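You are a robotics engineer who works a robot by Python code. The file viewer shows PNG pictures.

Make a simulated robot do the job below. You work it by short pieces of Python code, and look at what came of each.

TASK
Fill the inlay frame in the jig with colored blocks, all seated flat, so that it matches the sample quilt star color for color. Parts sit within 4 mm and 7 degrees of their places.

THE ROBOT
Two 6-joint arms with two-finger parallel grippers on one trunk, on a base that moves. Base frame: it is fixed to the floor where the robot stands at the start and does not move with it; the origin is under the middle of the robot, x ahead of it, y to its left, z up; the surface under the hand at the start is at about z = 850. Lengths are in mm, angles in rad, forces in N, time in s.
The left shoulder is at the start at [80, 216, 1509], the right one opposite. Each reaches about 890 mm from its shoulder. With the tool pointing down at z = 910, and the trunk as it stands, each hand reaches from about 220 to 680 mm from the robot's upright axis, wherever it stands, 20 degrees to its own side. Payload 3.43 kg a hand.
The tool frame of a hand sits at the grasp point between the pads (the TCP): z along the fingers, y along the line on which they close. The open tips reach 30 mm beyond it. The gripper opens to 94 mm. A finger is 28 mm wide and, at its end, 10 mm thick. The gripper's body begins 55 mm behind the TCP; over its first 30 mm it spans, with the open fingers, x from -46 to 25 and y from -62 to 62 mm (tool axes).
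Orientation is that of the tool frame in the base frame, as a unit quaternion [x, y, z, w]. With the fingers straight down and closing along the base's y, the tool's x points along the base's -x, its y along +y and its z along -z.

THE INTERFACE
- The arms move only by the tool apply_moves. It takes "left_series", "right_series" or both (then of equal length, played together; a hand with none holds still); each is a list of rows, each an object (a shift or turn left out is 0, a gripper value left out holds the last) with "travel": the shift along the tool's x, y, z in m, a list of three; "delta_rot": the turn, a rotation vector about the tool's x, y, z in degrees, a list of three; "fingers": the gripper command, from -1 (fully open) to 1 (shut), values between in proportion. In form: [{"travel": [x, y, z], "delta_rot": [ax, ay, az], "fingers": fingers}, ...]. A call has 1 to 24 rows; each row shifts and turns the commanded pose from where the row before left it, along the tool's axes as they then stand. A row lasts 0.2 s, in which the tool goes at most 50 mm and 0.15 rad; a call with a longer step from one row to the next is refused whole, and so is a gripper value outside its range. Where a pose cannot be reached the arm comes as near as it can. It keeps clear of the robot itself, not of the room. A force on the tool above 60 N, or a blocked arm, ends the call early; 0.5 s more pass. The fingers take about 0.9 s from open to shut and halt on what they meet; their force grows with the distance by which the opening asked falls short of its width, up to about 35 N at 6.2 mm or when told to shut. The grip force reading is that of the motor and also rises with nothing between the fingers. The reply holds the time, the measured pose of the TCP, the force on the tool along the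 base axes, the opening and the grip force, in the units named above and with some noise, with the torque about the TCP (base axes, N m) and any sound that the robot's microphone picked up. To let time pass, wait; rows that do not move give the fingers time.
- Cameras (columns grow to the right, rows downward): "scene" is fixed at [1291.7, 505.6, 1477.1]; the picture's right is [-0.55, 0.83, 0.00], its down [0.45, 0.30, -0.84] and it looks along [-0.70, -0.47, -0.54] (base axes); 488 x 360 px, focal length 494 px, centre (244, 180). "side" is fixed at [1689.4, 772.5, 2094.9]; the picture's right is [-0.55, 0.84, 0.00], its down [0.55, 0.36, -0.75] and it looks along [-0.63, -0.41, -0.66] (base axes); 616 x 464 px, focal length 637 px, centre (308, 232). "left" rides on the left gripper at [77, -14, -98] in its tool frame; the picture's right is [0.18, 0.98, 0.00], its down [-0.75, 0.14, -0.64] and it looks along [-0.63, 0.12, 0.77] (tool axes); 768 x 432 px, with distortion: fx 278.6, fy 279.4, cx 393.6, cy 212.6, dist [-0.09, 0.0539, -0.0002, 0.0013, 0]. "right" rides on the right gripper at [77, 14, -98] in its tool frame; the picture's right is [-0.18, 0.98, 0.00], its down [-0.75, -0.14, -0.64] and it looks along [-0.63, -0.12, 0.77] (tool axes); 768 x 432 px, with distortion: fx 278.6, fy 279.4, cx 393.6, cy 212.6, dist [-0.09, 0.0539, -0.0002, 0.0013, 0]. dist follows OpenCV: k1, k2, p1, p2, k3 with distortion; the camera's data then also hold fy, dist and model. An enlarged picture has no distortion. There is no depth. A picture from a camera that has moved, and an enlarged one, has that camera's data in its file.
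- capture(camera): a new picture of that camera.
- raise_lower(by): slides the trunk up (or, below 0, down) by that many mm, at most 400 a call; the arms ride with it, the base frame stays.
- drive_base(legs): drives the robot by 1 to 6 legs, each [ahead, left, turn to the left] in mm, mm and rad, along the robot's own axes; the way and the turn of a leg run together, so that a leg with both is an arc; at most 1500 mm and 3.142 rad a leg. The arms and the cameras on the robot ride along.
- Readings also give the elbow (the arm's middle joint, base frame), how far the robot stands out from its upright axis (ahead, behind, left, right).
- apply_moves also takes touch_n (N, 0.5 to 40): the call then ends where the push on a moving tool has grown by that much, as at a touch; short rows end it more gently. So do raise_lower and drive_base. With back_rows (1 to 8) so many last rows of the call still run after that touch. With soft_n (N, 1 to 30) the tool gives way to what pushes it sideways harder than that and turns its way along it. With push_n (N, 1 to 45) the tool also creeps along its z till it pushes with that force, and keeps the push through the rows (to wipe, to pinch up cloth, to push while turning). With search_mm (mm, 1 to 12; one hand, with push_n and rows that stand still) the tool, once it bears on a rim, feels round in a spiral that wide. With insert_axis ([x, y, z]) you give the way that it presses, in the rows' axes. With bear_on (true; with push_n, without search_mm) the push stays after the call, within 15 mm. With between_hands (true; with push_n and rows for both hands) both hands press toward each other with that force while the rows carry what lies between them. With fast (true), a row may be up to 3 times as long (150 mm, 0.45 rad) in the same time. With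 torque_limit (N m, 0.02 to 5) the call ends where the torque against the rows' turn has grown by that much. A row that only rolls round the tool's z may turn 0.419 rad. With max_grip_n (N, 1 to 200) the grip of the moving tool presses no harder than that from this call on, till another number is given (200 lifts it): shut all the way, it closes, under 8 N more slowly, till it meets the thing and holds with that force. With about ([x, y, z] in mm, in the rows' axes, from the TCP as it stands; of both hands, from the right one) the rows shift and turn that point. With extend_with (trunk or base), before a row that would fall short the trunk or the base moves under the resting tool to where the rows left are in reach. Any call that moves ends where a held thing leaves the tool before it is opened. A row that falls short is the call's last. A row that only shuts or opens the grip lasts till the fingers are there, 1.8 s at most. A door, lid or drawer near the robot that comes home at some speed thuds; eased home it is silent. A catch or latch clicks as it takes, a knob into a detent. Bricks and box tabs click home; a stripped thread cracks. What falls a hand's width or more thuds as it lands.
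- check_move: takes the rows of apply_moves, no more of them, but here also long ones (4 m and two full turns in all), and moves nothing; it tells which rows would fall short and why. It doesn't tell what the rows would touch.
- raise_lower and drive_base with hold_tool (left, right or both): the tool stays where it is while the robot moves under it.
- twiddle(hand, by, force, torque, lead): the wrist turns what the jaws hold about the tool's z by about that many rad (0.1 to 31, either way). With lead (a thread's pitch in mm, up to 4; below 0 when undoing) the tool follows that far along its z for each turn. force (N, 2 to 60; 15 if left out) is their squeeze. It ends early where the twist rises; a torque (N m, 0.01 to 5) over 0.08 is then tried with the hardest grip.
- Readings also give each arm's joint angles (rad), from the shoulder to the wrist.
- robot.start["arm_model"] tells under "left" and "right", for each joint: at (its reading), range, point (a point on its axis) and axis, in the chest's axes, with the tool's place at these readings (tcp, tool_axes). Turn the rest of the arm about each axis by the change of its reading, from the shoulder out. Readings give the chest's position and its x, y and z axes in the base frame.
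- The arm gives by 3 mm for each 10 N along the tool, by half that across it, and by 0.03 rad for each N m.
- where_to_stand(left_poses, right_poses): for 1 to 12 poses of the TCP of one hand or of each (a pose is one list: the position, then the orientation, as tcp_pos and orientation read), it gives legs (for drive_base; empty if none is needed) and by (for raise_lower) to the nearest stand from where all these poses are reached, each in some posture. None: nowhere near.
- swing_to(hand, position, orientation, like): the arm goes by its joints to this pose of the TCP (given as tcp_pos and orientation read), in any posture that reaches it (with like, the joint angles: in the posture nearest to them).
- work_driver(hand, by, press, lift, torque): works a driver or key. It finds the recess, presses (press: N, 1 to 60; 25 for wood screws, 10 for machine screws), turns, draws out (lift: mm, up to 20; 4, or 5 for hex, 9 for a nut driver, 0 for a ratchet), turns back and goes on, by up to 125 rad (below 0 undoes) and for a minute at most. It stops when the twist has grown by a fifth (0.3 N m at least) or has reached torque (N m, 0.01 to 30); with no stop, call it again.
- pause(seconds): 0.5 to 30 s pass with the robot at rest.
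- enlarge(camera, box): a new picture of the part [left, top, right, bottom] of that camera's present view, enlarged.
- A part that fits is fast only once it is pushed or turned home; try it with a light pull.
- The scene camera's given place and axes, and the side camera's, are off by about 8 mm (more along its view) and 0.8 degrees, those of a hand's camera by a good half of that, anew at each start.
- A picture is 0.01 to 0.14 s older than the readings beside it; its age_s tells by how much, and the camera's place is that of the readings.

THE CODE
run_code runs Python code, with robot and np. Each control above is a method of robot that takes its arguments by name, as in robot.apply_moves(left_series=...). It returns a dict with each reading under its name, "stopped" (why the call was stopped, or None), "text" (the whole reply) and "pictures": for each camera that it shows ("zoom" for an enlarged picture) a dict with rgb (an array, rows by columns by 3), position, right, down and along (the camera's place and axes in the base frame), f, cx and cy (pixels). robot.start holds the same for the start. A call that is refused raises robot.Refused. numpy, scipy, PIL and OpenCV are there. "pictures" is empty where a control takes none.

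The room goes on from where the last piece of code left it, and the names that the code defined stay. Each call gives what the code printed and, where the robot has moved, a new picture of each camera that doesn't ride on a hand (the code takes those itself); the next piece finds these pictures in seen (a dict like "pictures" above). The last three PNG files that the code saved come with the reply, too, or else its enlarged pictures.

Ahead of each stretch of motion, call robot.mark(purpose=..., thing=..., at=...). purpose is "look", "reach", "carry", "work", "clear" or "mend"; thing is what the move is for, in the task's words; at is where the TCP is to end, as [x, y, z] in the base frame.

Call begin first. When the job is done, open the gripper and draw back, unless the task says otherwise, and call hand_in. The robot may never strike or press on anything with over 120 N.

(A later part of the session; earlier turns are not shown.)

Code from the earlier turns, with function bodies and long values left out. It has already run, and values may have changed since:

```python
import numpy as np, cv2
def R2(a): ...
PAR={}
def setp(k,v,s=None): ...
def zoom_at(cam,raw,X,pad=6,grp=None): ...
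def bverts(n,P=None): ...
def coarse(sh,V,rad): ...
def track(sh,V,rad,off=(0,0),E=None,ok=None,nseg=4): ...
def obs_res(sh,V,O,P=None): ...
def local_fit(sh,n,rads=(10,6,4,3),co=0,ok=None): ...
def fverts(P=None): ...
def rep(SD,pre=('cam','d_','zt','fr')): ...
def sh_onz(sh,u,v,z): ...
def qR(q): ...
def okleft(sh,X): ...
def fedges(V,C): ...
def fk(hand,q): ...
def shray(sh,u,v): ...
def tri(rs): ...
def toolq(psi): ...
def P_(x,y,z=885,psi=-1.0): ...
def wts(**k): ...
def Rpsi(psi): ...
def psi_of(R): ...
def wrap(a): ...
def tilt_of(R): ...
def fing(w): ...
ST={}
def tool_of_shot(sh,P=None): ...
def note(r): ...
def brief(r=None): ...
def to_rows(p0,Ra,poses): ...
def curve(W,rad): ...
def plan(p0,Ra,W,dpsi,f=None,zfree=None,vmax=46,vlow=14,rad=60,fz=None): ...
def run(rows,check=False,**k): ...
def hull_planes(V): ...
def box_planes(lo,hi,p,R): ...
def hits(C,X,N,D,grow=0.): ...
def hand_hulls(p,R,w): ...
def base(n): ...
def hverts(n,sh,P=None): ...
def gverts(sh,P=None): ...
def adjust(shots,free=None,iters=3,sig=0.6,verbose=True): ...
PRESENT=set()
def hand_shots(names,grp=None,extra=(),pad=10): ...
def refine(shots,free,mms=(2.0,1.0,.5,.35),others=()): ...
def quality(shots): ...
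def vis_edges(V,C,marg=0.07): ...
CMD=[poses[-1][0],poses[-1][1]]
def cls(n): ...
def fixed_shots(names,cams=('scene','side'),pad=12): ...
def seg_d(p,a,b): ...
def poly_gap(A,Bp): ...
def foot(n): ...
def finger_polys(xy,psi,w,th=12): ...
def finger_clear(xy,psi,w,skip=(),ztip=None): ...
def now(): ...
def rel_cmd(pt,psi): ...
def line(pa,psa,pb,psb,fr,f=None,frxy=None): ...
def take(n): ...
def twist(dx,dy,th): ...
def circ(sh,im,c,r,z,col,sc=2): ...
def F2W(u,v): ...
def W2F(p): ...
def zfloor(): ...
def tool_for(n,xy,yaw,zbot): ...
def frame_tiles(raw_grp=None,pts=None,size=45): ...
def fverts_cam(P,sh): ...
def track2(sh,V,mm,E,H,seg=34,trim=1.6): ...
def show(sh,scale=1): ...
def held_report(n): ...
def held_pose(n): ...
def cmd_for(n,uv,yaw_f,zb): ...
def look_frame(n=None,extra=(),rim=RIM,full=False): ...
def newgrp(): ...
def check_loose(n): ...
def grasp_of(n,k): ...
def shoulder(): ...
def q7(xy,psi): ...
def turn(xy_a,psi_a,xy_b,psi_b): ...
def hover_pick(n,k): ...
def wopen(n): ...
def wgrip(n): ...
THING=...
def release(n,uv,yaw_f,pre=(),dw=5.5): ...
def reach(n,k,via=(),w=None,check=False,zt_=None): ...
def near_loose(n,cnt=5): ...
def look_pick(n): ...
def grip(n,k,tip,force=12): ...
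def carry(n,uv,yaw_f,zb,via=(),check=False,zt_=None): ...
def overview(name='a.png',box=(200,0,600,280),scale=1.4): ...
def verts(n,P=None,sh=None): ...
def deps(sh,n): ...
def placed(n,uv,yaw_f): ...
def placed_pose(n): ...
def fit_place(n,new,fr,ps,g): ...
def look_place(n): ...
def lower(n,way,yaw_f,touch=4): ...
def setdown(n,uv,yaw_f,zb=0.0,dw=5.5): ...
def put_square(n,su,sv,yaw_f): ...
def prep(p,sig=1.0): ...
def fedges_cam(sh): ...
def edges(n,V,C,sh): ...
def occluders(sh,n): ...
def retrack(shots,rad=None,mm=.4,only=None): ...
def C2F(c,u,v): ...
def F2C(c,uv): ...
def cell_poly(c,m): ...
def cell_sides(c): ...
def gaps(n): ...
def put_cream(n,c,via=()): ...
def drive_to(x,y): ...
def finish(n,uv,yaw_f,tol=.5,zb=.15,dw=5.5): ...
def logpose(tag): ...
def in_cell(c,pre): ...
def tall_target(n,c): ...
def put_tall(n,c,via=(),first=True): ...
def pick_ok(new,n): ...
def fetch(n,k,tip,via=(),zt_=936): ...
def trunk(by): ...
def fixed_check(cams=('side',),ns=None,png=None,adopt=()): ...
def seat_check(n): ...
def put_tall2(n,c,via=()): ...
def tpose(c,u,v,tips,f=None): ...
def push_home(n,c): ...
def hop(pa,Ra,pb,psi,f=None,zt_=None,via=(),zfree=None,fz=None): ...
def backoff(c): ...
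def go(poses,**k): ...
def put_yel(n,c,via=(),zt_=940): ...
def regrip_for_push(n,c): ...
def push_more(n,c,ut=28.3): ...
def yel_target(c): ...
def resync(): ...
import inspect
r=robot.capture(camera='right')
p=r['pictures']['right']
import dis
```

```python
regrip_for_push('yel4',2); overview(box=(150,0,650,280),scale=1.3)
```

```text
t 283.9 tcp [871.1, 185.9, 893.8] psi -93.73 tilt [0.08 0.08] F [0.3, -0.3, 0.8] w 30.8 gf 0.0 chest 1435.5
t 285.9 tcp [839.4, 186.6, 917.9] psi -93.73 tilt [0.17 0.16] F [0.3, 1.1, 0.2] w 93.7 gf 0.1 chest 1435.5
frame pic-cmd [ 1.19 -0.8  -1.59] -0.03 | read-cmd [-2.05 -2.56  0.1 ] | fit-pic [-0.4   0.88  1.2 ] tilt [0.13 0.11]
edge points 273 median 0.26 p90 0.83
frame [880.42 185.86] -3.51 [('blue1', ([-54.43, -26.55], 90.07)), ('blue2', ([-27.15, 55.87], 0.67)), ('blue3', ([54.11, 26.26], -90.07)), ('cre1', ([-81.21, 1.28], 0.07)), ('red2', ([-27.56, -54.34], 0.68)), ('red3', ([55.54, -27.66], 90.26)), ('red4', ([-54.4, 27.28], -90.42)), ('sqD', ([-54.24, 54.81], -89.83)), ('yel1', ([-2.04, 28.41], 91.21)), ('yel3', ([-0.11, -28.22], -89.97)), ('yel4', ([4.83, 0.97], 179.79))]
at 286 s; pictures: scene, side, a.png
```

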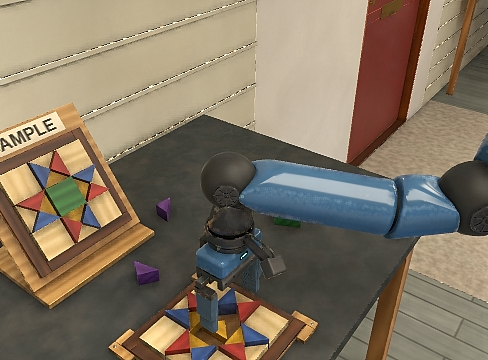

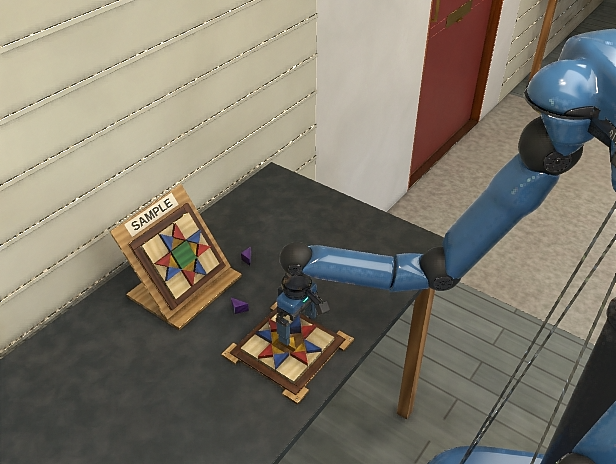

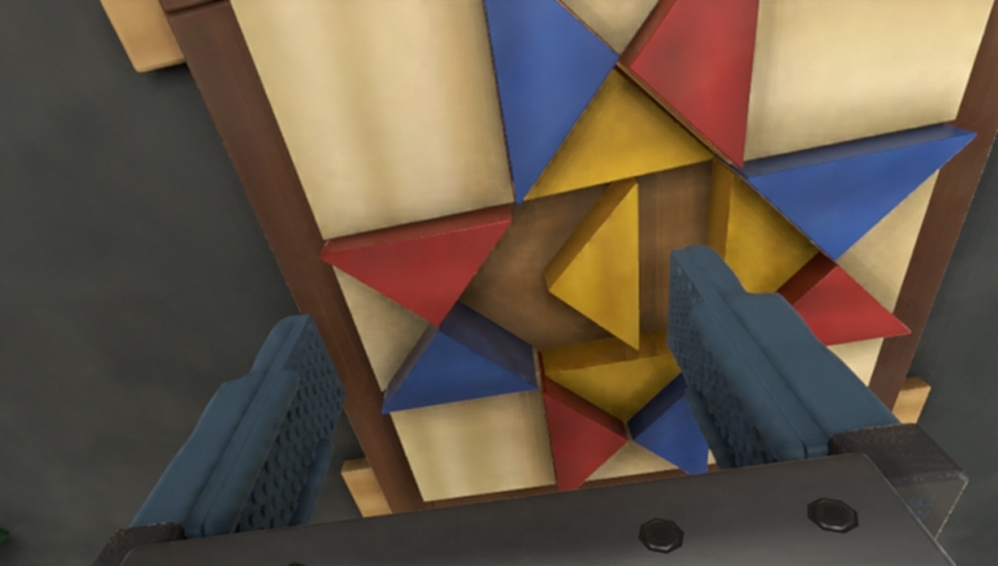

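```python
push_home('yel4',2)
```

```text
push from -4.83 -0.97 to 28.3 -0.47 w 93.7 fingers [(np.float64(3.0), 'yel4@'), (np.float64(4.9), 'cre1@'), (np.float64(9.2), 'yel2@')]
t 289.1 tcp [804.3, 189.1, 893.4] psi -93.73 tilt [ 0.16 -0.01] F [-0.1, -0.7, 0.0] w 93.7 gf 0.1 chest 1435.5
frame pic-cmd [-1.79 -0.13  0.09] -0.13 | read-cmd [-1.   -1.84 -0.  ] | fit-pic [1.31 0.27 0.54] tilt [0.13 0.13]
edge points 241 median 0.31 p90 1.18
frame [879.97 185.73] -3.51 [('blue1', ([-54.45, -26.66], 90.0)), ('blue2', ([-26.94, 56.07], 0.58)), ('blue3', ([54.26, 26.26], -89.92)), ('cre1', ([-81.23, 1.08], 0.03)), ('red3', ([55.39, -27.69], 90.22)), ('red4', ([-54.44, 27.29], -90.5)), ('sqD', ([-54.26, 54.81], -89.88)), ('yel1', ([-2.01, 28.47], 91.16)), ('yel2', ([29.08, -1.31], 0.25))]
pad at [28.35 -0.74] yellow at [28.5  -0.47]
at 289 s; pictures: scene, side, a.png
```

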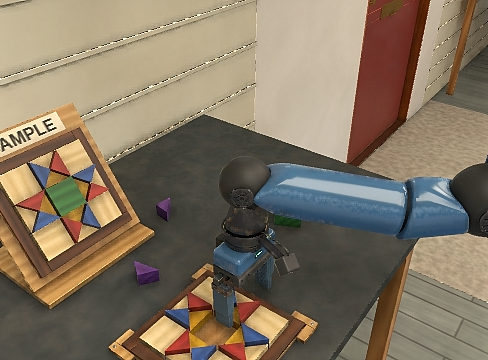

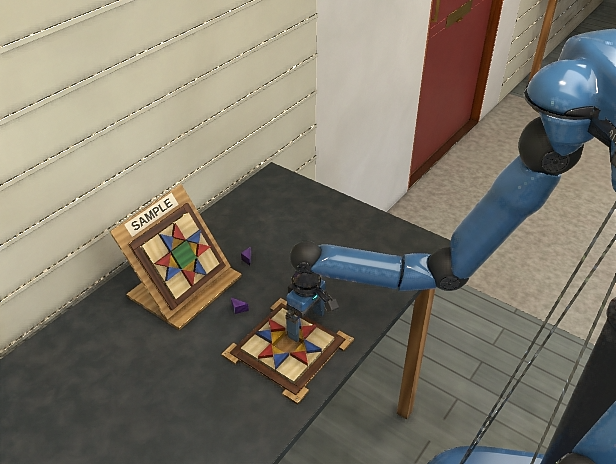

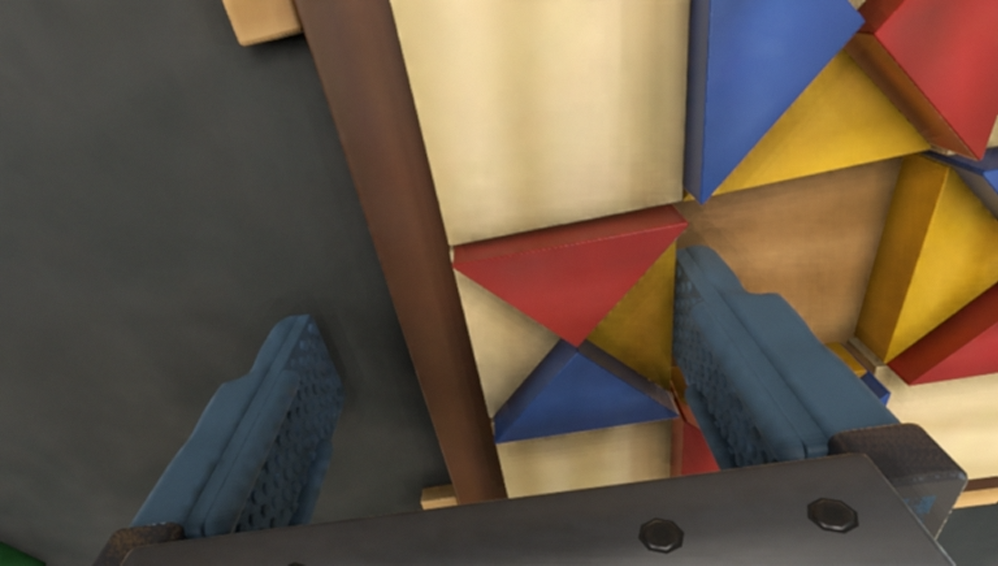

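```python
backoff(2); robot.mark(purpose='clear',thing=THING['yel'],at=(CMD[0]+[0,0,40]).tolist())
print(PAR['d_green'] if 'd_green' in PAR else [k for k in PAR if k.startswith('d_')], PAR['b_green'], wopen('green'), grasp_of('green',0))
print({k:PAR[k].round(2) for k in PAR if k.startswith('d_')})
```

```text
[53.38164674 25.5784211 ] [549.7547125 134.1493266  -1.1946289] 70 (array([549.7547125, 134.1493266]), np.float64(-1.1946288977469792))
{'d_sq': array([53.44, 15.54]), 'd_cre': array([52.72, 15.53]), 'd_yel': array([52.74, 15.52]), 'd_green': array([53.38, 25.58]), 'd_red': array([52.68, 25.6 ]), 'd_blue': array([52.84, 25.59]), 'd_pur': array([50., 26.])}
at 289 s; pictures: none, as the robot has not moved
```

```python
for n in ['yel1','yel2','yel3','yel4','red1','red2','red3','red4','blue1','blue2','blue3','blue4']:
    b=PAR['b_'+n+'@']; print(n,b[:2].round(2),np.degrees(b[2]).round(1))
for psi_f in(-np.pi/2,np.pi):
    for w in(53.4,56,57.6):
        print(np.degrees(psi_f),w,finger_clear(F2W(.3,.2),PAR['fr'][2]+psi_f,w,ztip=zfloor()+17))
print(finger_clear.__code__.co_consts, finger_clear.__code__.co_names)
```

```text
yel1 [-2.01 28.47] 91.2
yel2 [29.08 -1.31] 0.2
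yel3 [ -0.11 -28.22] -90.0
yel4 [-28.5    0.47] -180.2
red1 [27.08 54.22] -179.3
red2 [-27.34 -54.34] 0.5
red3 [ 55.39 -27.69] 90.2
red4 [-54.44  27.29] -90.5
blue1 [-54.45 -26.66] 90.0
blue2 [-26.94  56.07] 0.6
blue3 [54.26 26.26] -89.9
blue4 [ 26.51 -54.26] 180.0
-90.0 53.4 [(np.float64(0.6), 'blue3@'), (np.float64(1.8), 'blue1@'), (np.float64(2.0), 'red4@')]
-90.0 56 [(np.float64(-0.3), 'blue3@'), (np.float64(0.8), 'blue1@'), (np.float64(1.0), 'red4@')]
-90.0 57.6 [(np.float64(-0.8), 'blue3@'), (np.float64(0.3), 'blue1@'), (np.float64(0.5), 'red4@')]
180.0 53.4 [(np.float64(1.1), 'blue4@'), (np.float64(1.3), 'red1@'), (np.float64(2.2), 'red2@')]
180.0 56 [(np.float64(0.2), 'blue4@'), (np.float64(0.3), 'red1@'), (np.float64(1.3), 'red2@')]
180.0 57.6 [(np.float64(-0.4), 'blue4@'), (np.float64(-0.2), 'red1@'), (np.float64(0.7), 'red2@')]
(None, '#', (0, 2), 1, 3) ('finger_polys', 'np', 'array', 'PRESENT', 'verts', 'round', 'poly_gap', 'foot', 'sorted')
at 289 s; pictures: none, as the robot has not moved
```

```python
from PIL import Image, ImageDraw
import cv2
z=robot.enlarge(camera='right',box=[200,110,590,330])['pictures']['zoom']
print({k:(v if k!='rgb' else v.shape) for k,v in z.items()})
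p=ST['p']; Rt=ST['R']
def pz(Pt,z=z):
    P=(Rt@np.array(Pt,float).T).T+p-np.array(z['position'])
    d=P@np.array(z['along']); return np.c_[z['cx']+z['f']*(P@np.array(z['right']))/d, z['cy']+z['f']*(P@np.array(z['down']))/d]
S=2
im=Image.fromarray(z['rgb']).resize((z['rgb'].shape[1]*S,z['rgb'].shape[0]*S),Image.LANCZOS); dr=ImageDraw.Draw(im)
for s in(-1,1):
    for y,col in((47,(255,255,0)),(57,(255,0,255))):
        q=(pz([[-14,s*y,0],[-14,s*y,30],[14,s*y,30],[14,s*y,0]])+.5)*S
        dr.line([tuple(x) for x in q],fill=col,width=1)
im.save('a.png'); print(im.size)
```

```text
{'position': array([822.1, 266.1, 992. ]), 'right': array([ 0.9683, -0.2497,  0.0017]), 'down': array([-0.193 , -0.744 ,  0.6397]), 'along': array([-0.1585, -0.6197, -0.7686]), 'f': 528.3, 'cx': 382.5, 'cy': 202.8, 'age_s': 0.022, 'rgb': (435, 768, 3)}
(1536, 870)
at 289 s; pictures: a.png
```

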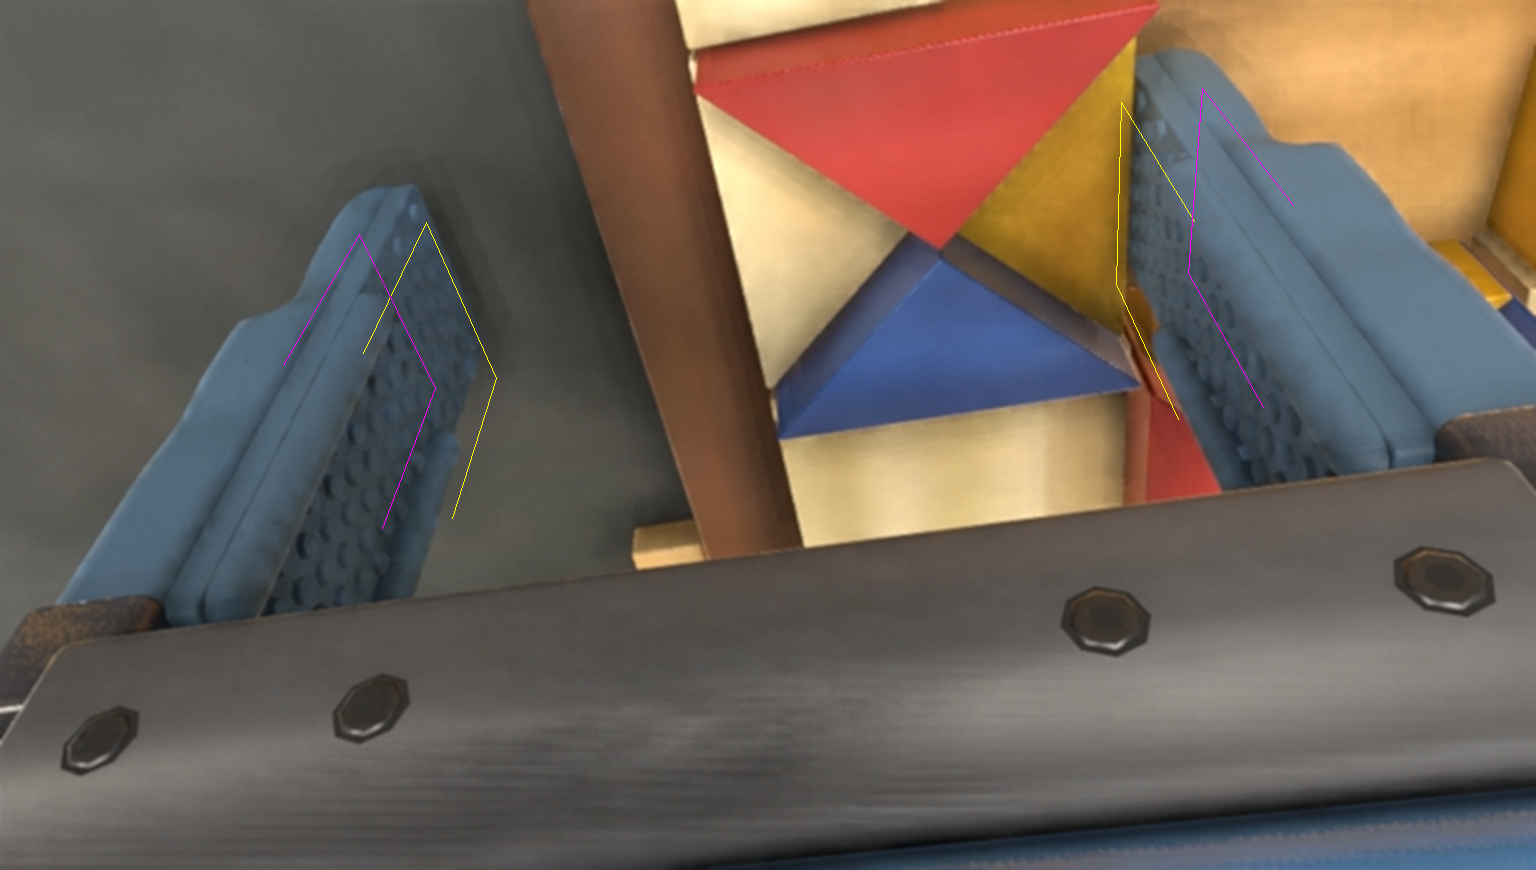

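```python
print(fetch('green',0,20,zt_=938))
```

```text
[('scene', 12, [1.71, -3.03, 0.13], 0.56), ('side', 7, [-1.07, -1.0, 0.07], 0.53)] [(np.float64(196.5), 'sqB@'), (np.float64(200.6), 'cre1@'), (np.float64(200.7), 'blue1@')]
t 291.4 tcp [548.4, 134.6, 915.5] psi -68.56 tilt [0.06 0.09] F [0.1, 0.1, -1.0] w 69.9 gf 0.1 chest 1435.3
hover pic-cmd [-0.35  1.34 -1.44] -0.03 | read-cmd [-1.35  0.45 -1.62] | fit-pic [-0.5  -0.03 -0.42] tilt [ 0.21 -0.01]
   [('green', 38, 0.14)]
shift of green [ 0.01 -0.01  0.  ]
side frame [880.38 186.37] -3.5 [('blue1', ([-54.31, -26.46], 90.07)), ('blue2', ([-27.02, 55.93], 0.88)), ('blue3', ([54.54, 26.36], -89.54)), ('blue4', ([26.43, -54.35], -179.94)), ('cre1', ([-81.13, 1.08], 0.06)), ('cre2', ([0.98, 81.69], -89.97)), ('cre3', ([0.58, -81.29], 89.94)), ('cre4', ([81.46, -1.16], -179.9)), ('red1', ([27.37, 54.26], -179.31)), ('red2', ([-27.07, -54.25], 0.51)), ('red3', ([55.67, -27.48], 90.02)), ('red4', ([-54.51, 27.48], -89.82)), ('sqB', ([-54.41, -53.74], -0.22)), ('sqC', ([54.74, 53.8], -89.97)), ('sqD', ([-54.15, 54.85], -89.82)), ('sqE', ([54.52, -54.47], -89.91)), ('yel1', ([-2.01, 28.46], 91.25)), ('yel2', ([29.18, -1.31], 0.17)), ('yel3', ([-0.4, -27.93], -89.9)), ('yel4', ([-28.52, 0.47], -179.98))]
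t 294.3 tcp [548.6, 131.5, 899.9] psi -68.56 tilt [0.06 0.09] F [0.0, -0.4, -0.5] w 52.6 gf 9.8 chest 1436.0
True
at 294 s; pictures: scene, side, a.png, b.png
```

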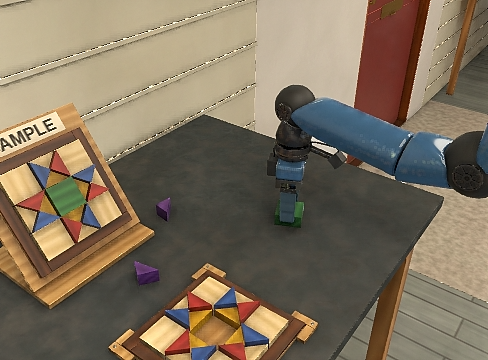

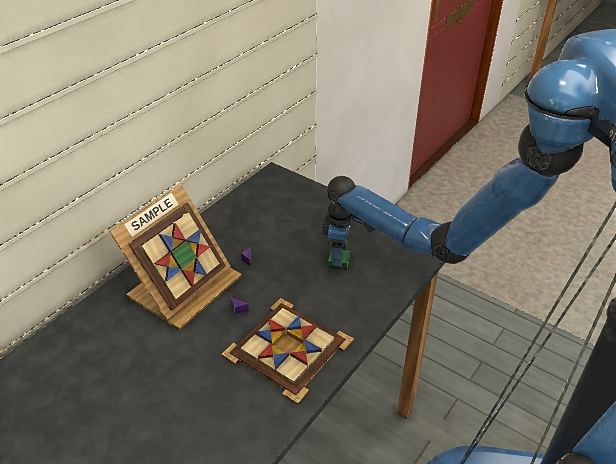

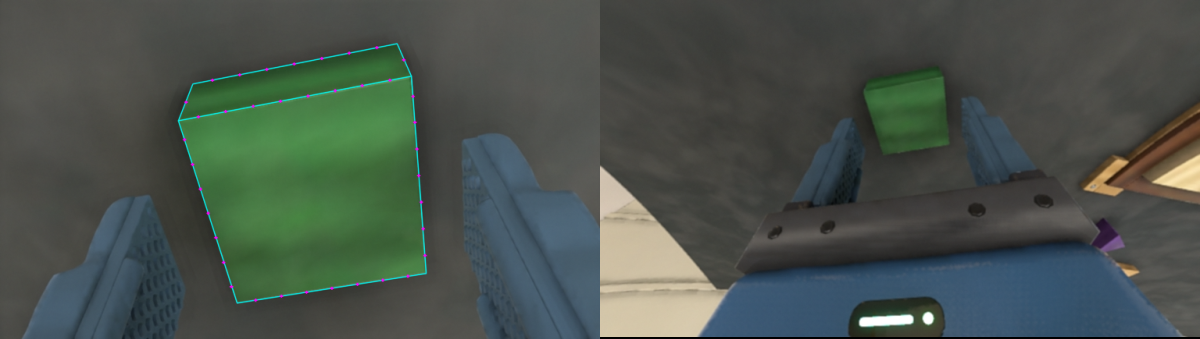

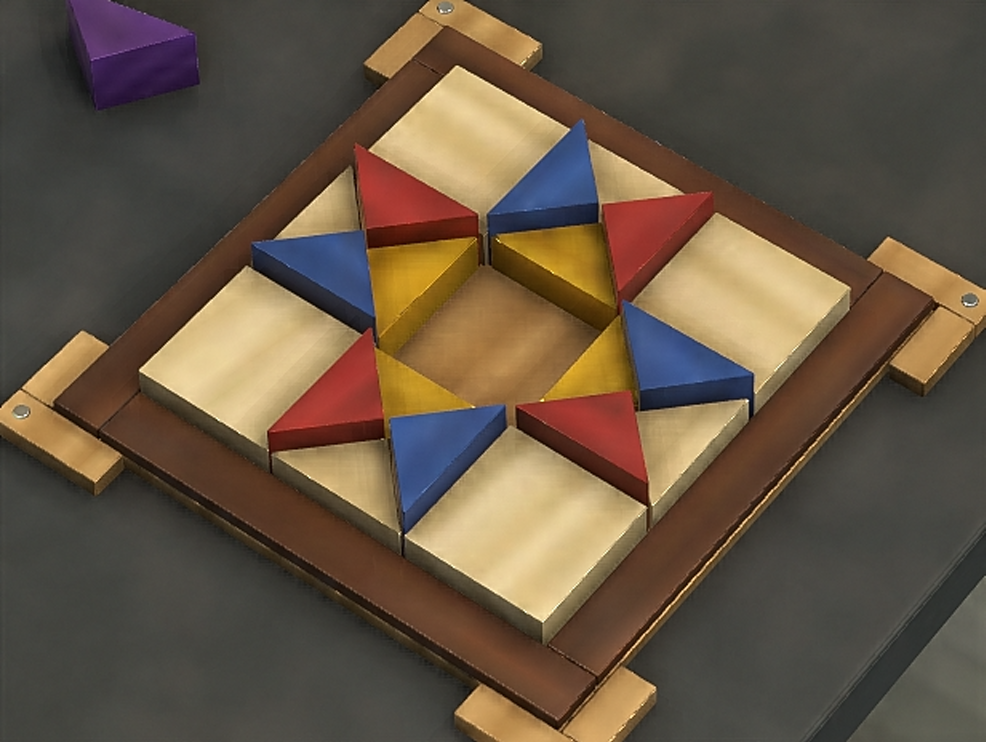

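```python
ok=carry('green',(.2,.0),-np.pi/2,30,zt_=944)
if ok:
    look_place('green'); print(gaps('green'),finger_clear(now()[0],psi_of(now()[1]),53.4,ztip=zfloor()+17)); overview(box=(150,0,650,280),scale=1.3)
```

```text
t 297.0 tcp [880.3, 183.1, 935.6] psi -93.24 tilt [ 0.49 -0.01] F [0.2, 0.4, -0.8] w 52.6 gf 9.6 chest 1436.0
frame pic-cmd [ 1.51 -1.47  3.05] 0.19 | read-cmd [ 0.13 -2.62  0.8 ] | fit-pic [ 0.62 -0.11 -1.59] tilt [0.41 0.02]
edge points 260 median 0.18 p90 0.86
frame [879.8  185.74] -3.52 [('blue2', ([-27.15, 55.8], 0.68)), ('blue3', ([54.17, 26.3], -90.08)), ('blue4', ([26.25, -54.35], 179.86)), ('cre1', ([-81.2, 1.02], 0.02)), ('cre3', ([0.52, -81.16], 89.9)), ('cre4', ([81.33, -0.93], 179.92)), ('red1', ([27.19, 54.22], -179.41)), ('red2', ([-27.45, -54.1], 0.57)), ('red3', ([55.45, -27.69], 90.16)), ('red4', ([-54.38, 27.34], -90.33)), ('sqD', ([-54.24, 54.85], -89.86)), ('yel1', ([-2.01, 28.41], 91.09))]
held [[-23.96, 26.13], [-23.72, -27.26], [29.65, -27.02], [29.42, 26.36]] bottom over floor [31.96 31.88 32.37 32.45] tips over floor 51.46
in hand [ -0.958  -0.161 -23.716   0.001   0.001   0.002]
[(-1.0, 'blue3@'), (-0.23, 'yel2@'), (0.28, 'red3@'), (0.66, 'sqE@'), (0.74, 'sqC@')] [(np.float64(0.1), 'blue3@'), (np.float64(0.1), 'red3@'), (np.float64(2.2), 'blue1@')]
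at 297 s; pictures: scene, side, a.png
```

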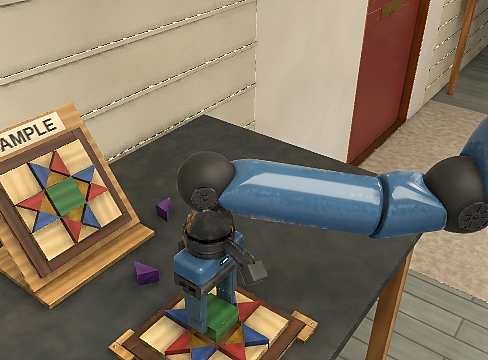

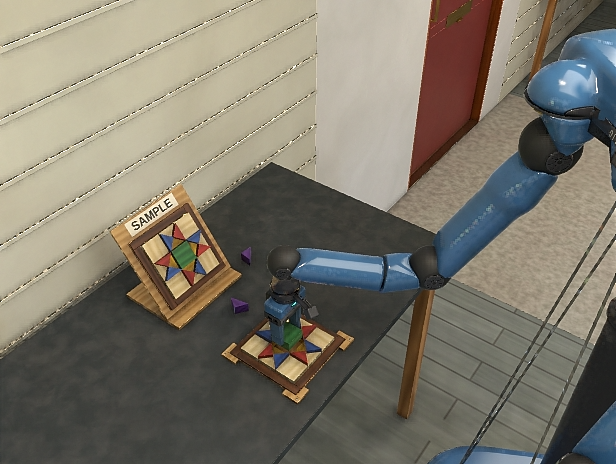

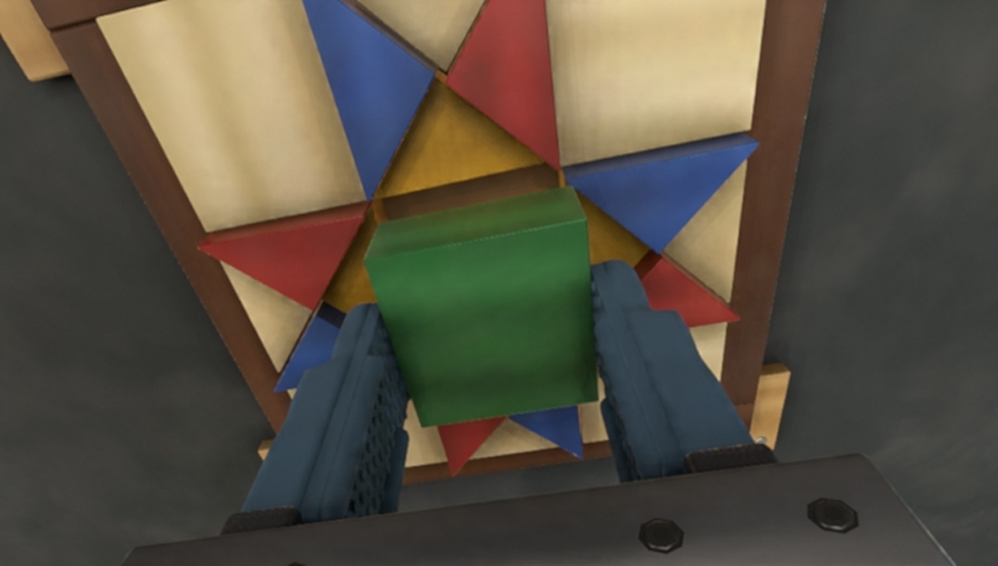

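```python
def room(u,v,dy=0):
    yaw=PAR['fr'][2]-np.pi/2+dy; c=F2W(u,v)
    sq=np.array([c+R2(yaw)@(26.7*np.array(q)) for q in((1,1),(-1,1),(-1,-1),(1,-1))])
    g=[]
    for m in PRESENT:
        if m.endswith('@'):
            V=verts(m,None,None) if False else None
    pb,psi=tool_for('green',c,yaw,zfloor())
    return sq,pb,psi
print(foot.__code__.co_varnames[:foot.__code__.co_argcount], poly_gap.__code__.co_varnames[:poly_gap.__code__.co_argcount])
res=[]
for u in np.arange(-1,1.01,.25):
    for v in np.arange(-1,1.01,.25):
        sq,pb,psi=room(u,v)
        gb=min(poly_gap(sq,foot(m)) for m in PRESENT if m.endswith('@'))
        gf=finger_clear(pb,psi,53.4,ztip=zfloor()+17)[0][0]
        res.append((round(min(gb,gf+.2),2),u,v,round(gb,2),gf))
res.sort(reverse=True); print(res[:8])
```

```text
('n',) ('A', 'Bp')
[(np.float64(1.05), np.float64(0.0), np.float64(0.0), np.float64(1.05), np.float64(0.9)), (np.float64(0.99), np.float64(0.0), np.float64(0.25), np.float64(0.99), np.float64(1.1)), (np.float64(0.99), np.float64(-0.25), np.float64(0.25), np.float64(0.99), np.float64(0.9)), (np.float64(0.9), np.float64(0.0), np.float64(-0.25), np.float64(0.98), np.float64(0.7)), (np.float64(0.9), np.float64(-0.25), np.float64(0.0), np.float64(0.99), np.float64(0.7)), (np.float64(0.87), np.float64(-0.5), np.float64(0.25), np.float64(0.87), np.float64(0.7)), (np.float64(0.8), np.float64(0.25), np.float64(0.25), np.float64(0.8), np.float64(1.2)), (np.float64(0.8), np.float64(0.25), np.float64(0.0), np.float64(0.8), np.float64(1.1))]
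at 297 s; pictures: none, as the robot has not moved
```

```python
UV=(0.,.1)
pc,Rc=cmd_for('green',UV,-np.pi/2,27.2)
mid=(CMD[0]*.25+pc*.75); mid[2]=(CMD[0][2]+pc[2])/2
go([(mid,Rc,None),(pc,Rc,None)]); brief()
look_place('green'); print(gaps('green'),finger_clear(now()[0],psi_of(now()[1]),53.4,ztip=zfloor()+17)); overview(box=(250,40,560,240),scale=1.3)
```

```text
t 297.7 tcp [877.3, 182.7, 930.3] psi -93.81 tilt [ 0.32 -0.01] F [0.1, 0.6, -0.3] w 52.6 gf 9.6 chest 1436.0
frame pic-cmd [-0.57 -0.85 -0.33] -0.07 | read-cmd [-2.19 -2.16 -0.99] | fit-pic [-0.62  0.7   0.59] tilt [0.36 0.01]
edge points 260 median 0.21 p90 0.89
frame [879.98 185.51] -3.51 [('blue2', ([-27.22, 55.82], 0.75)), ('blue3', ([54.18, 26.23], -90.14)), ('blue4', ([26.16, -54.3], 179.78)), ('cre1', ([-81.22, 1.18], 0.04)), ('cre3', ([0.52, -81.18], 89.87)), ('cre4', ([81.27, -0.93], 179.93)), ('red1', ([27.14, 54.07], -179.39)), ('red2', ([-27.43, -54.14], 0.54)), ('red3', ([55.41, -27.73], 90.13)), ('red4', ([-54.36, 27.32], -90.37)), ('sqD', ([-54.25, 54.84], -89.81)), ('yel1', ([-1.81, 28.44], 91.07))]
held [[-28.01, 26.95], [-28.26, -26.43], [25.12, -26.68], [25.37, 26.7]] bottom over floor [27.35 27.24 27.68 27.8 ] tips over floor 46.76
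in hand [ -0.97   -0.174 -23.665   0.001   0.003   0.002]
[(-0.15, 'blue1@'), (0.04, 'red4@'), (0.1, 'yel4@'), (0.54, 'sqB@'), (1.05, 'yel1@')] [(np.float64(-0.2), 'blue1@'), (np.float64(1.3), 'red4@'), (np.float64(2.8), 'blue3@')]
at 298 s; pictures: scene, side, a.png
```

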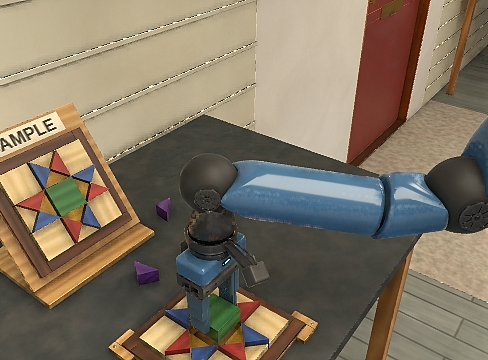

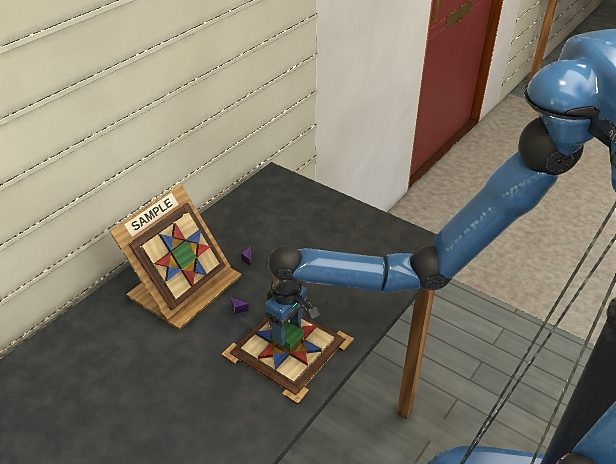

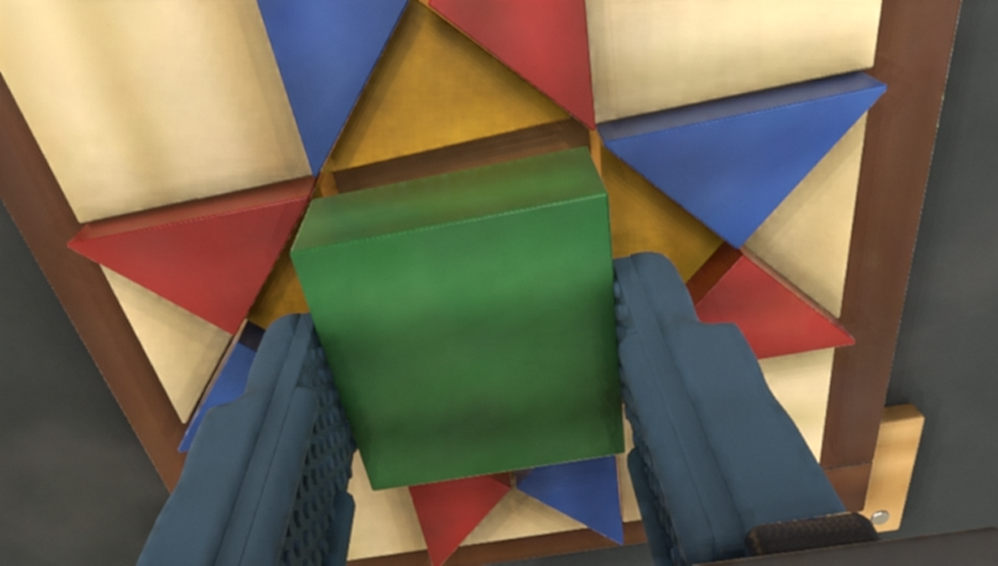

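```python
ok=lower('green',[((-.3,.1),27),((-.3,.1),22.5),((-.3,.1),18)],-np.pi/2-.001,touch=3)
look_place('green'); print(ok,gaps('green'),finger_clear(now()[0],psi_of(now()[1]),53.4,ztip=zfloor()+17)); overview(box=(250,40,560,240),scale=1.3)
```

```text
t 298.7 tcp [877.7, 184.2, 921.2] psi -93.81 tilt [ 0.32 -0.01] F [-0.6, -0.3, -0.6] w 52.6 gf 9.3 chest 1436.0
frame pic-cmd [-1.34  0.49 -2.18] -0.27 | read-cmd [-1.75 -0.4  -0.84] | fit-pic [ 0.32 -0.25  1.42] tilt [0.23 0.12]
edge points 255 median 0.28 p90 1.16
frame [879.9  185.54] -3.49 [('blue2', ([-27.21, 55.82], 0.72)), ('blue3', ([54.17, 26.24], -90.2)), ('blue4', ([26.16, -54.34], 179.78)), ('cre1', ([-81.22, 1.15], 0.04)), ('cre4', ([81.28, -0.93], 179.92)), ('red1', ([27.18, 54.28], -179.36)), ('red2', ([-27.46, -54.15], 0.53)), ('red3', ([55.43, -27.69], 90.19)), ('red4', ([-54.36, 27.31], -90.47)), ('sqD', ([-54.23, 54.82], -89.82)), ('yel1', ([-1.81, 28.41], 91.01))]
held [[-27.88, 27.03], [-28.1, -26.35], [25.28, -26.57], [25.5, 26.81]] bottom over floor [17.05 16.93 17.34 17.46] tips over floor 36.48
in hand [ -0.932  -0.186 -23.71    0.002   0.003   0.002]
True [(0.02, 'blue1@'), (0.05, 'red4@'), (0.27, 'yel4@'), (0.58, 'sqB@'), (0.98, 'yel1@')] [(np.float64(-0.0), 'blue1@'), (np.float64(1.3), 'red4@'), (np.float64(2.6), 'blue3@')]
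at 299 s; pictures: scene, side, a.png
```

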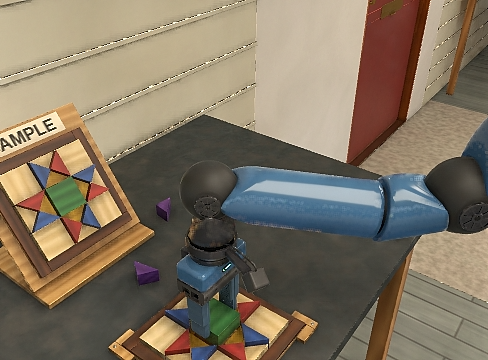

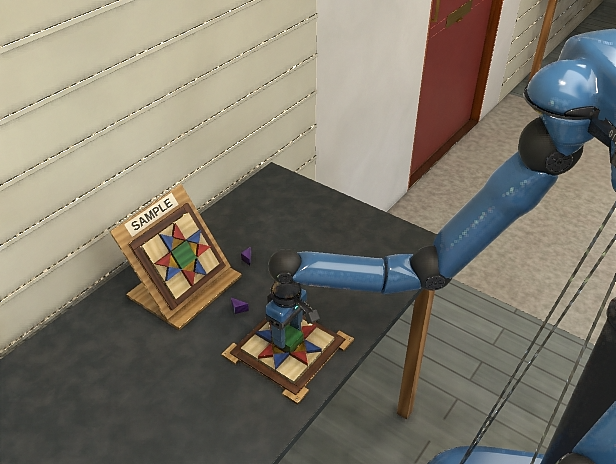

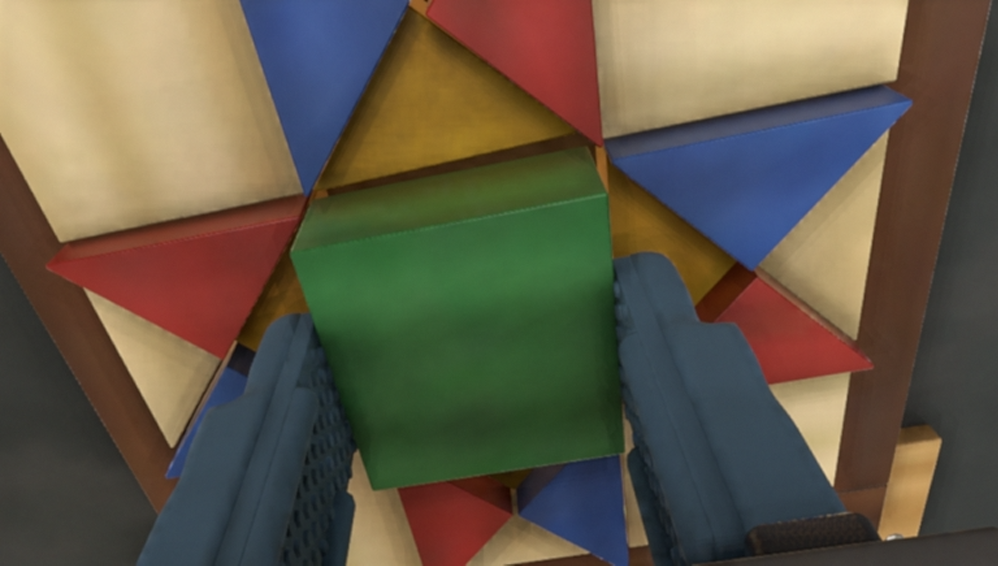

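```python
ok=lower('green',[((0,.15),16.9),((0,.15),13),((0,.15),8.8)],-np.pi/2,touch=3)
look_place('green'); print(ok,gaps('green'),finger_clear(now()[0],psi_of(now()[1]),53.4,ztip=zfloor()+17)); overview(box=(250,40,560,240),scale=1.3)
```

```text
t 299.6 tcp [879.3, 184.0, 913.1] psi -93.24 tilt [0.25 0.24] F [0.9, -1.0, 0.8] w 52.6 gf 9.6 chest 1436.0
frame pic-cmd [ 0.23 -0.31 -0.97] 0.03 | read-cmd [-0.42 -0.69  0.21] | fit-pic [0.36 0.   1.12] tilt [0.19 0.1 ]
edge points 239 median 0.24 p90 1.1
frame [879.82 185.51] -3.47 [('blue2', ([-27.16, 55.78], 0.77)), ('blue3', ([54.19, 26.24], -90.17)), ('blue4', ([26.18, -54.47], 179.81)), ('cre4', ([81.28, -0.93], 179.94)), ('red1', ([27.18, 54.4], -179.41)), ('red2', ([-27.44, -54.35], 0.45)), ('red3', ([55.39, -27.66], 90.17)), ('red4', ([-54.32, 27.33], -90.39)), ('sqD', ([-54.19, 54.79], -89.8)), ('yel1', ([-1.81, 28.6], 91.1))]
held [[-26.1, 26.4], [-25.76, -26.98], [27.62, -26.64], [27.28, 26.74]] bottom over floor [8.85 8.79 9.13 9.19] tips over floor 28.23
in hand [ -0.922  -0.076 -23.662   0.003   0.002   0.   ]
True [(0.66, 'blue3@'), (0.93, 'sqC@'), (0.96, 'sqE@'), (1.25, 'yel3@'), (1.37, 'blue4@')] [(np.float64(1.0), 'blue1@'), (np.float64(1.3), 'blue3@'), (np.float64(1.7), 'red3@')]
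at 300 s; pictures: scene, side, a.png
```

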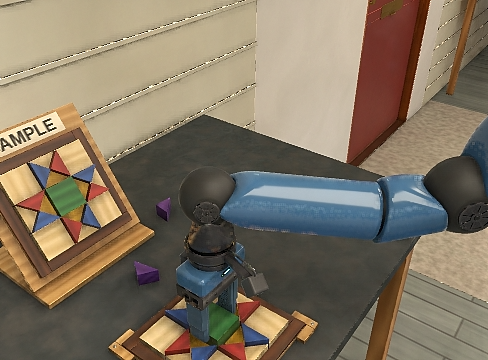

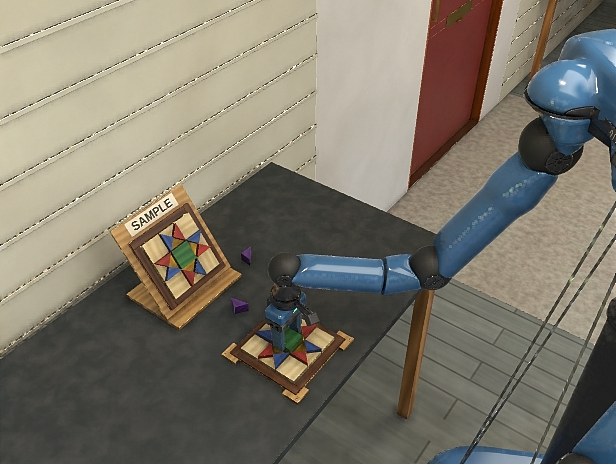

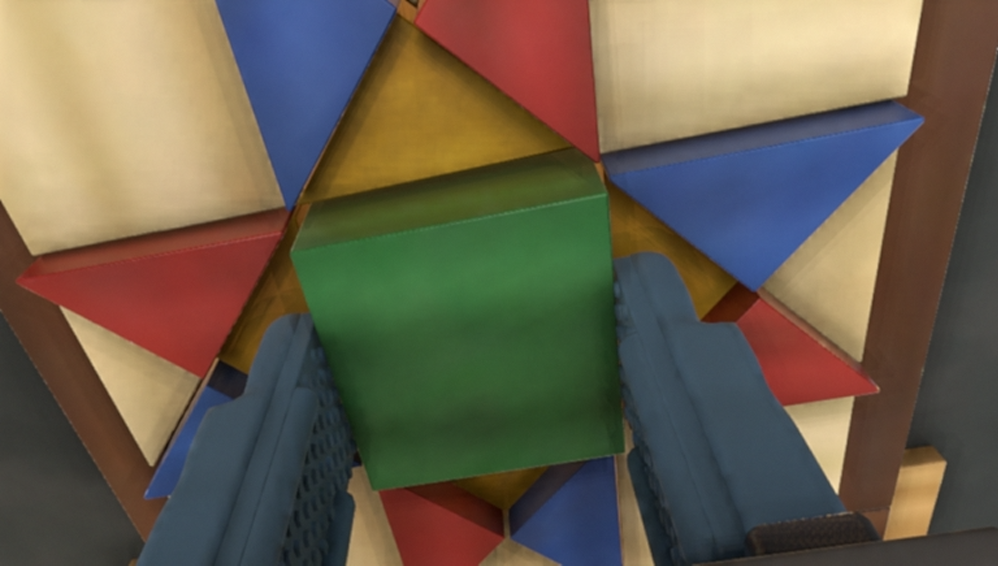

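```python
p0,R0=CMD[0].copy(),CMD[1].copy()
r=go([(p0+[0,0,-dz],R0,None) for dz in(4,7.3,8.7)],touch_n=3); brief(); print(r.get('stopped'))
look_place('green'); print(gaps('green'),finger_clear(now()[0],psi_of(now()[1]),53.4,ztip=zfloor()+17)); overview(box=(250,40,560,240),scale=1.3)
```

```text
t 300.6 tcp [879.5, 183.4, 904.8] psi -93.24 tilt [0.33 0.15] F [0.3, 0.2, -0.1] w 52.6 gf 10.2 chest 1436.0
None
frame pic-cmd [ 1.48 -0.75  0.49] 0.0 | read-cmd [-0.82 -0.98  0.47] | fit-pic [-0.92  0.71  0.03] tilt [0.3  0.07]
edge points 241 median 0.24 p90 0.84
frame [880.11 185.27] -3.49 [('blue2', ([-27.14, 55.81], 0.83)), ('blue3', ([54.21, 26.28], -90.23)), ('blue4', ([26.06, -54.69], 179.79)), ('cre4', ([81.31, -0.93], 179.92)), ('red1', ([27.19, 54.41], -179.48)), ('red2', ([-27.31, -54.51], 0.39)), ('red3', ([55.33, -27.59], 90.16)), ('red4', ([-54.3, 27.43], -90.35)), ('sqD', ([-54.22, 54.85], -89.8)), ('yel1', ([-1.81, 28.6], 91.15))]
held [[-25.32, -27.0], [28.06, -26.57], [27.63, 26.81], [-25.75, 26.38]] bottom over floor [0.21 0.79 0.75 0.18] tips over floor 20.05
in hand [ -0.014   0.765 -23.993  -0.053  -0.002  -0.006]
[(0.44, 'blue3@'), (0.66, 'sqC@'), (1.07, 'sqE@'), (1.25, 'red1@'), (1.27, 'yel3@')] [(np.float64(1.0), 'blue3@'), (np.float64(1.4), 'blue1@'), (np.float64(1.6), 'red3@')]
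at 301 s; pictures: scene, side, a.png
```

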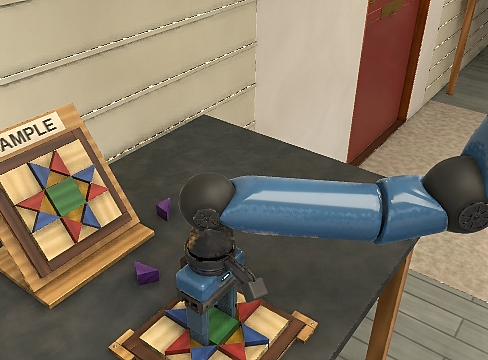

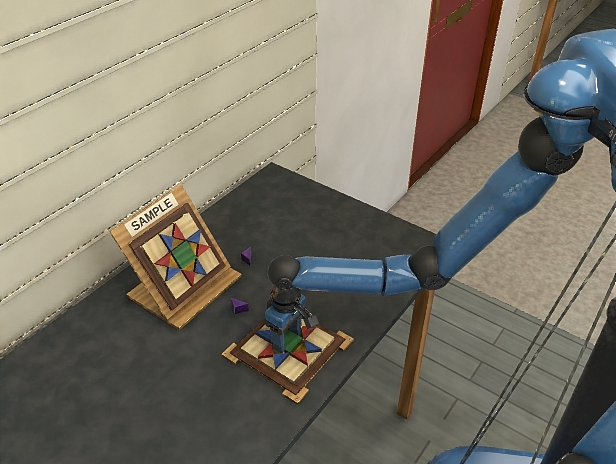

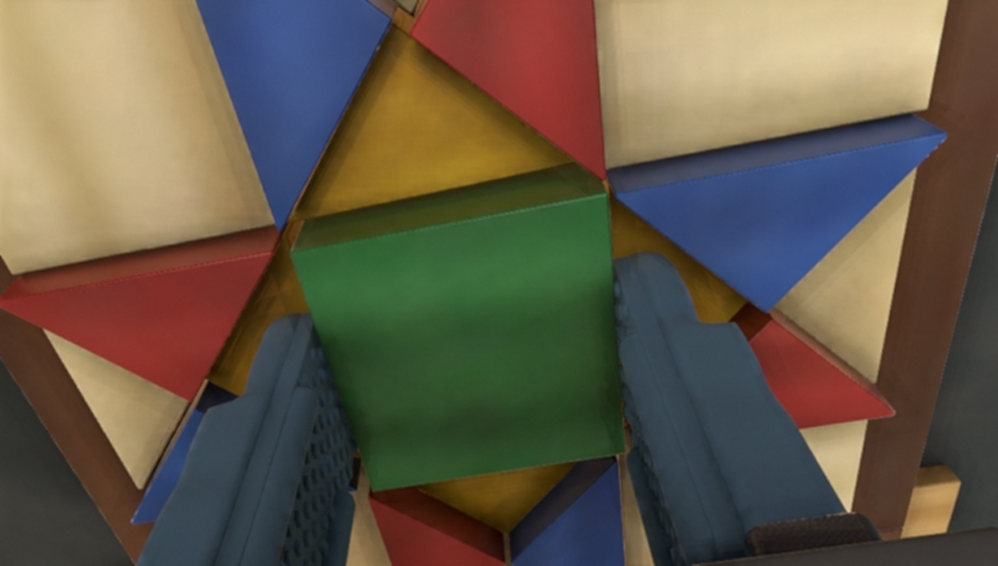

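```python
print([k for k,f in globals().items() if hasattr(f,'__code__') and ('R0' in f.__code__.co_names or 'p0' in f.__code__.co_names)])
R0=np.diag([-1.,1,-1]); print(np.abs(Rpsi(psi_of(CMD[1]))-CMD[1]).max())
names=['p','z','r','Rt','S','im','dr','s','y','q','res','sq','pb','psi','u','v','ok','mid','pc','Rc','b','n','w','UV','room','pz','fn','gb','gf','col','psi_f']
def allnames(co):
    import types
    s_=set(i.argval for i in dis.get_instructions(co) if i.opname=='LOAD_GLOBAL')
    for c_ in co.co_consts:
        if isinstance(c_,types.CodeType): s_|=allnames(c_)
    return s_
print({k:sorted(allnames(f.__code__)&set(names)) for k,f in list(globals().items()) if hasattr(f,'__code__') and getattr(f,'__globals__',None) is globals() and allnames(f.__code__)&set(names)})
setp('h_green#',[-.92,-.08,-23.68,.003,.002,0],[.5,.5,.5,.01,.01,.01])
look_place('green'); print(gaps('green'),finger_clear(now()[0],psi_of(now()[1]),56.6,ztip=zfloor()+17))
```

```text
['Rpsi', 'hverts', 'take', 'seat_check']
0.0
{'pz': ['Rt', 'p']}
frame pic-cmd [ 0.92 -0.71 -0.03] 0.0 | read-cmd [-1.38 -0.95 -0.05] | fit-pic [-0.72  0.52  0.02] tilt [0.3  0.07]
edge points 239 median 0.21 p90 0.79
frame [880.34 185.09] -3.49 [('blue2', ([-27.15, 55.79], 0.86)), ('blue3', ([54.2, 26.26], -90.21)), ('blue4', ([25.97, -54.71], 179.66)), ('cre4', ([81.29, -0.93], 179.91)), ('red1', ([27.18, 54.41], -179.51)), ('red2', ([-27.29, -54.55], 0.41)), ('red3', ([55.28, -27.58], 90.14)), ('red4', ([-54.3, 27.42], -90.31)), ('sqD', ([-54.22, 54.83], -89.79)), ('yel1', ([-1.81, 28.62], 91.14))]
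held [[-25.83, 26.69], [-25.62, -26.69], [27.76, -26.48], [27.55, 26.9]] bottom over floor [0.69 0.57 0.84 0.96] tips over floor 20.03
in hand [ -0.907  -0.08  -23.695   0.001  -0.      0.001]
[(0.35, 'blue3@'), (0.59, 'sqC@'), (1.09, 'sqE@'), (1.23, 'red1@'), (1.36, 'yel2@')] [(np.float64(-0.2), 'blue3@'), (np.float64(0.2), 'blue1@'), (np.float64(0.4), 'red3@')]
at 301 s; pictures: 1664_zoom.png, 1665_zoom.png, 1666_zoom.png
```

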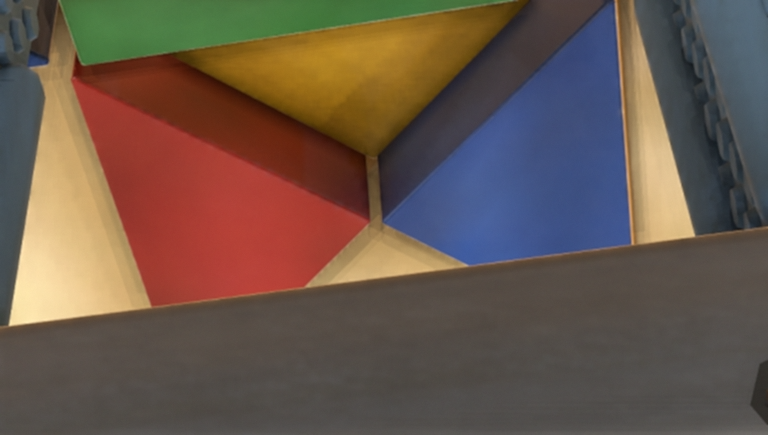

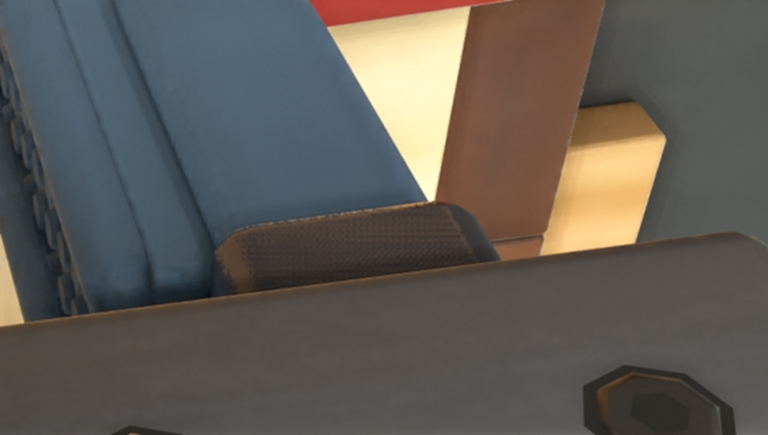

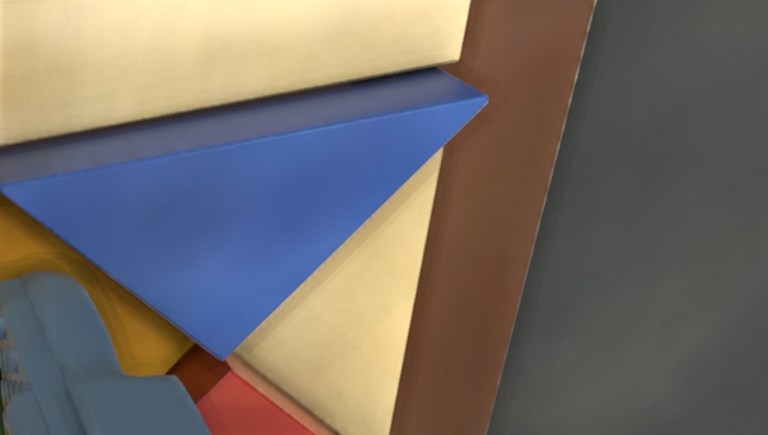

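```python
c_,yw_=held_pose('green'); release('green',W2F(c_),wrap(yw_-PAR['fr'][2]),dw=3.3); brief()
overview(box=(250,40,560,240),scale=1.3)
```

```text
t 301.2 tcp [880.7, 184.2, 904.5] psi -93.24 tilt [0.25 0.07] F [-0.2, -0.2, 0.1] w 57.0 gf 0.0 chest 1436.0
at 301 s; pictures: scene, side, a.png
```

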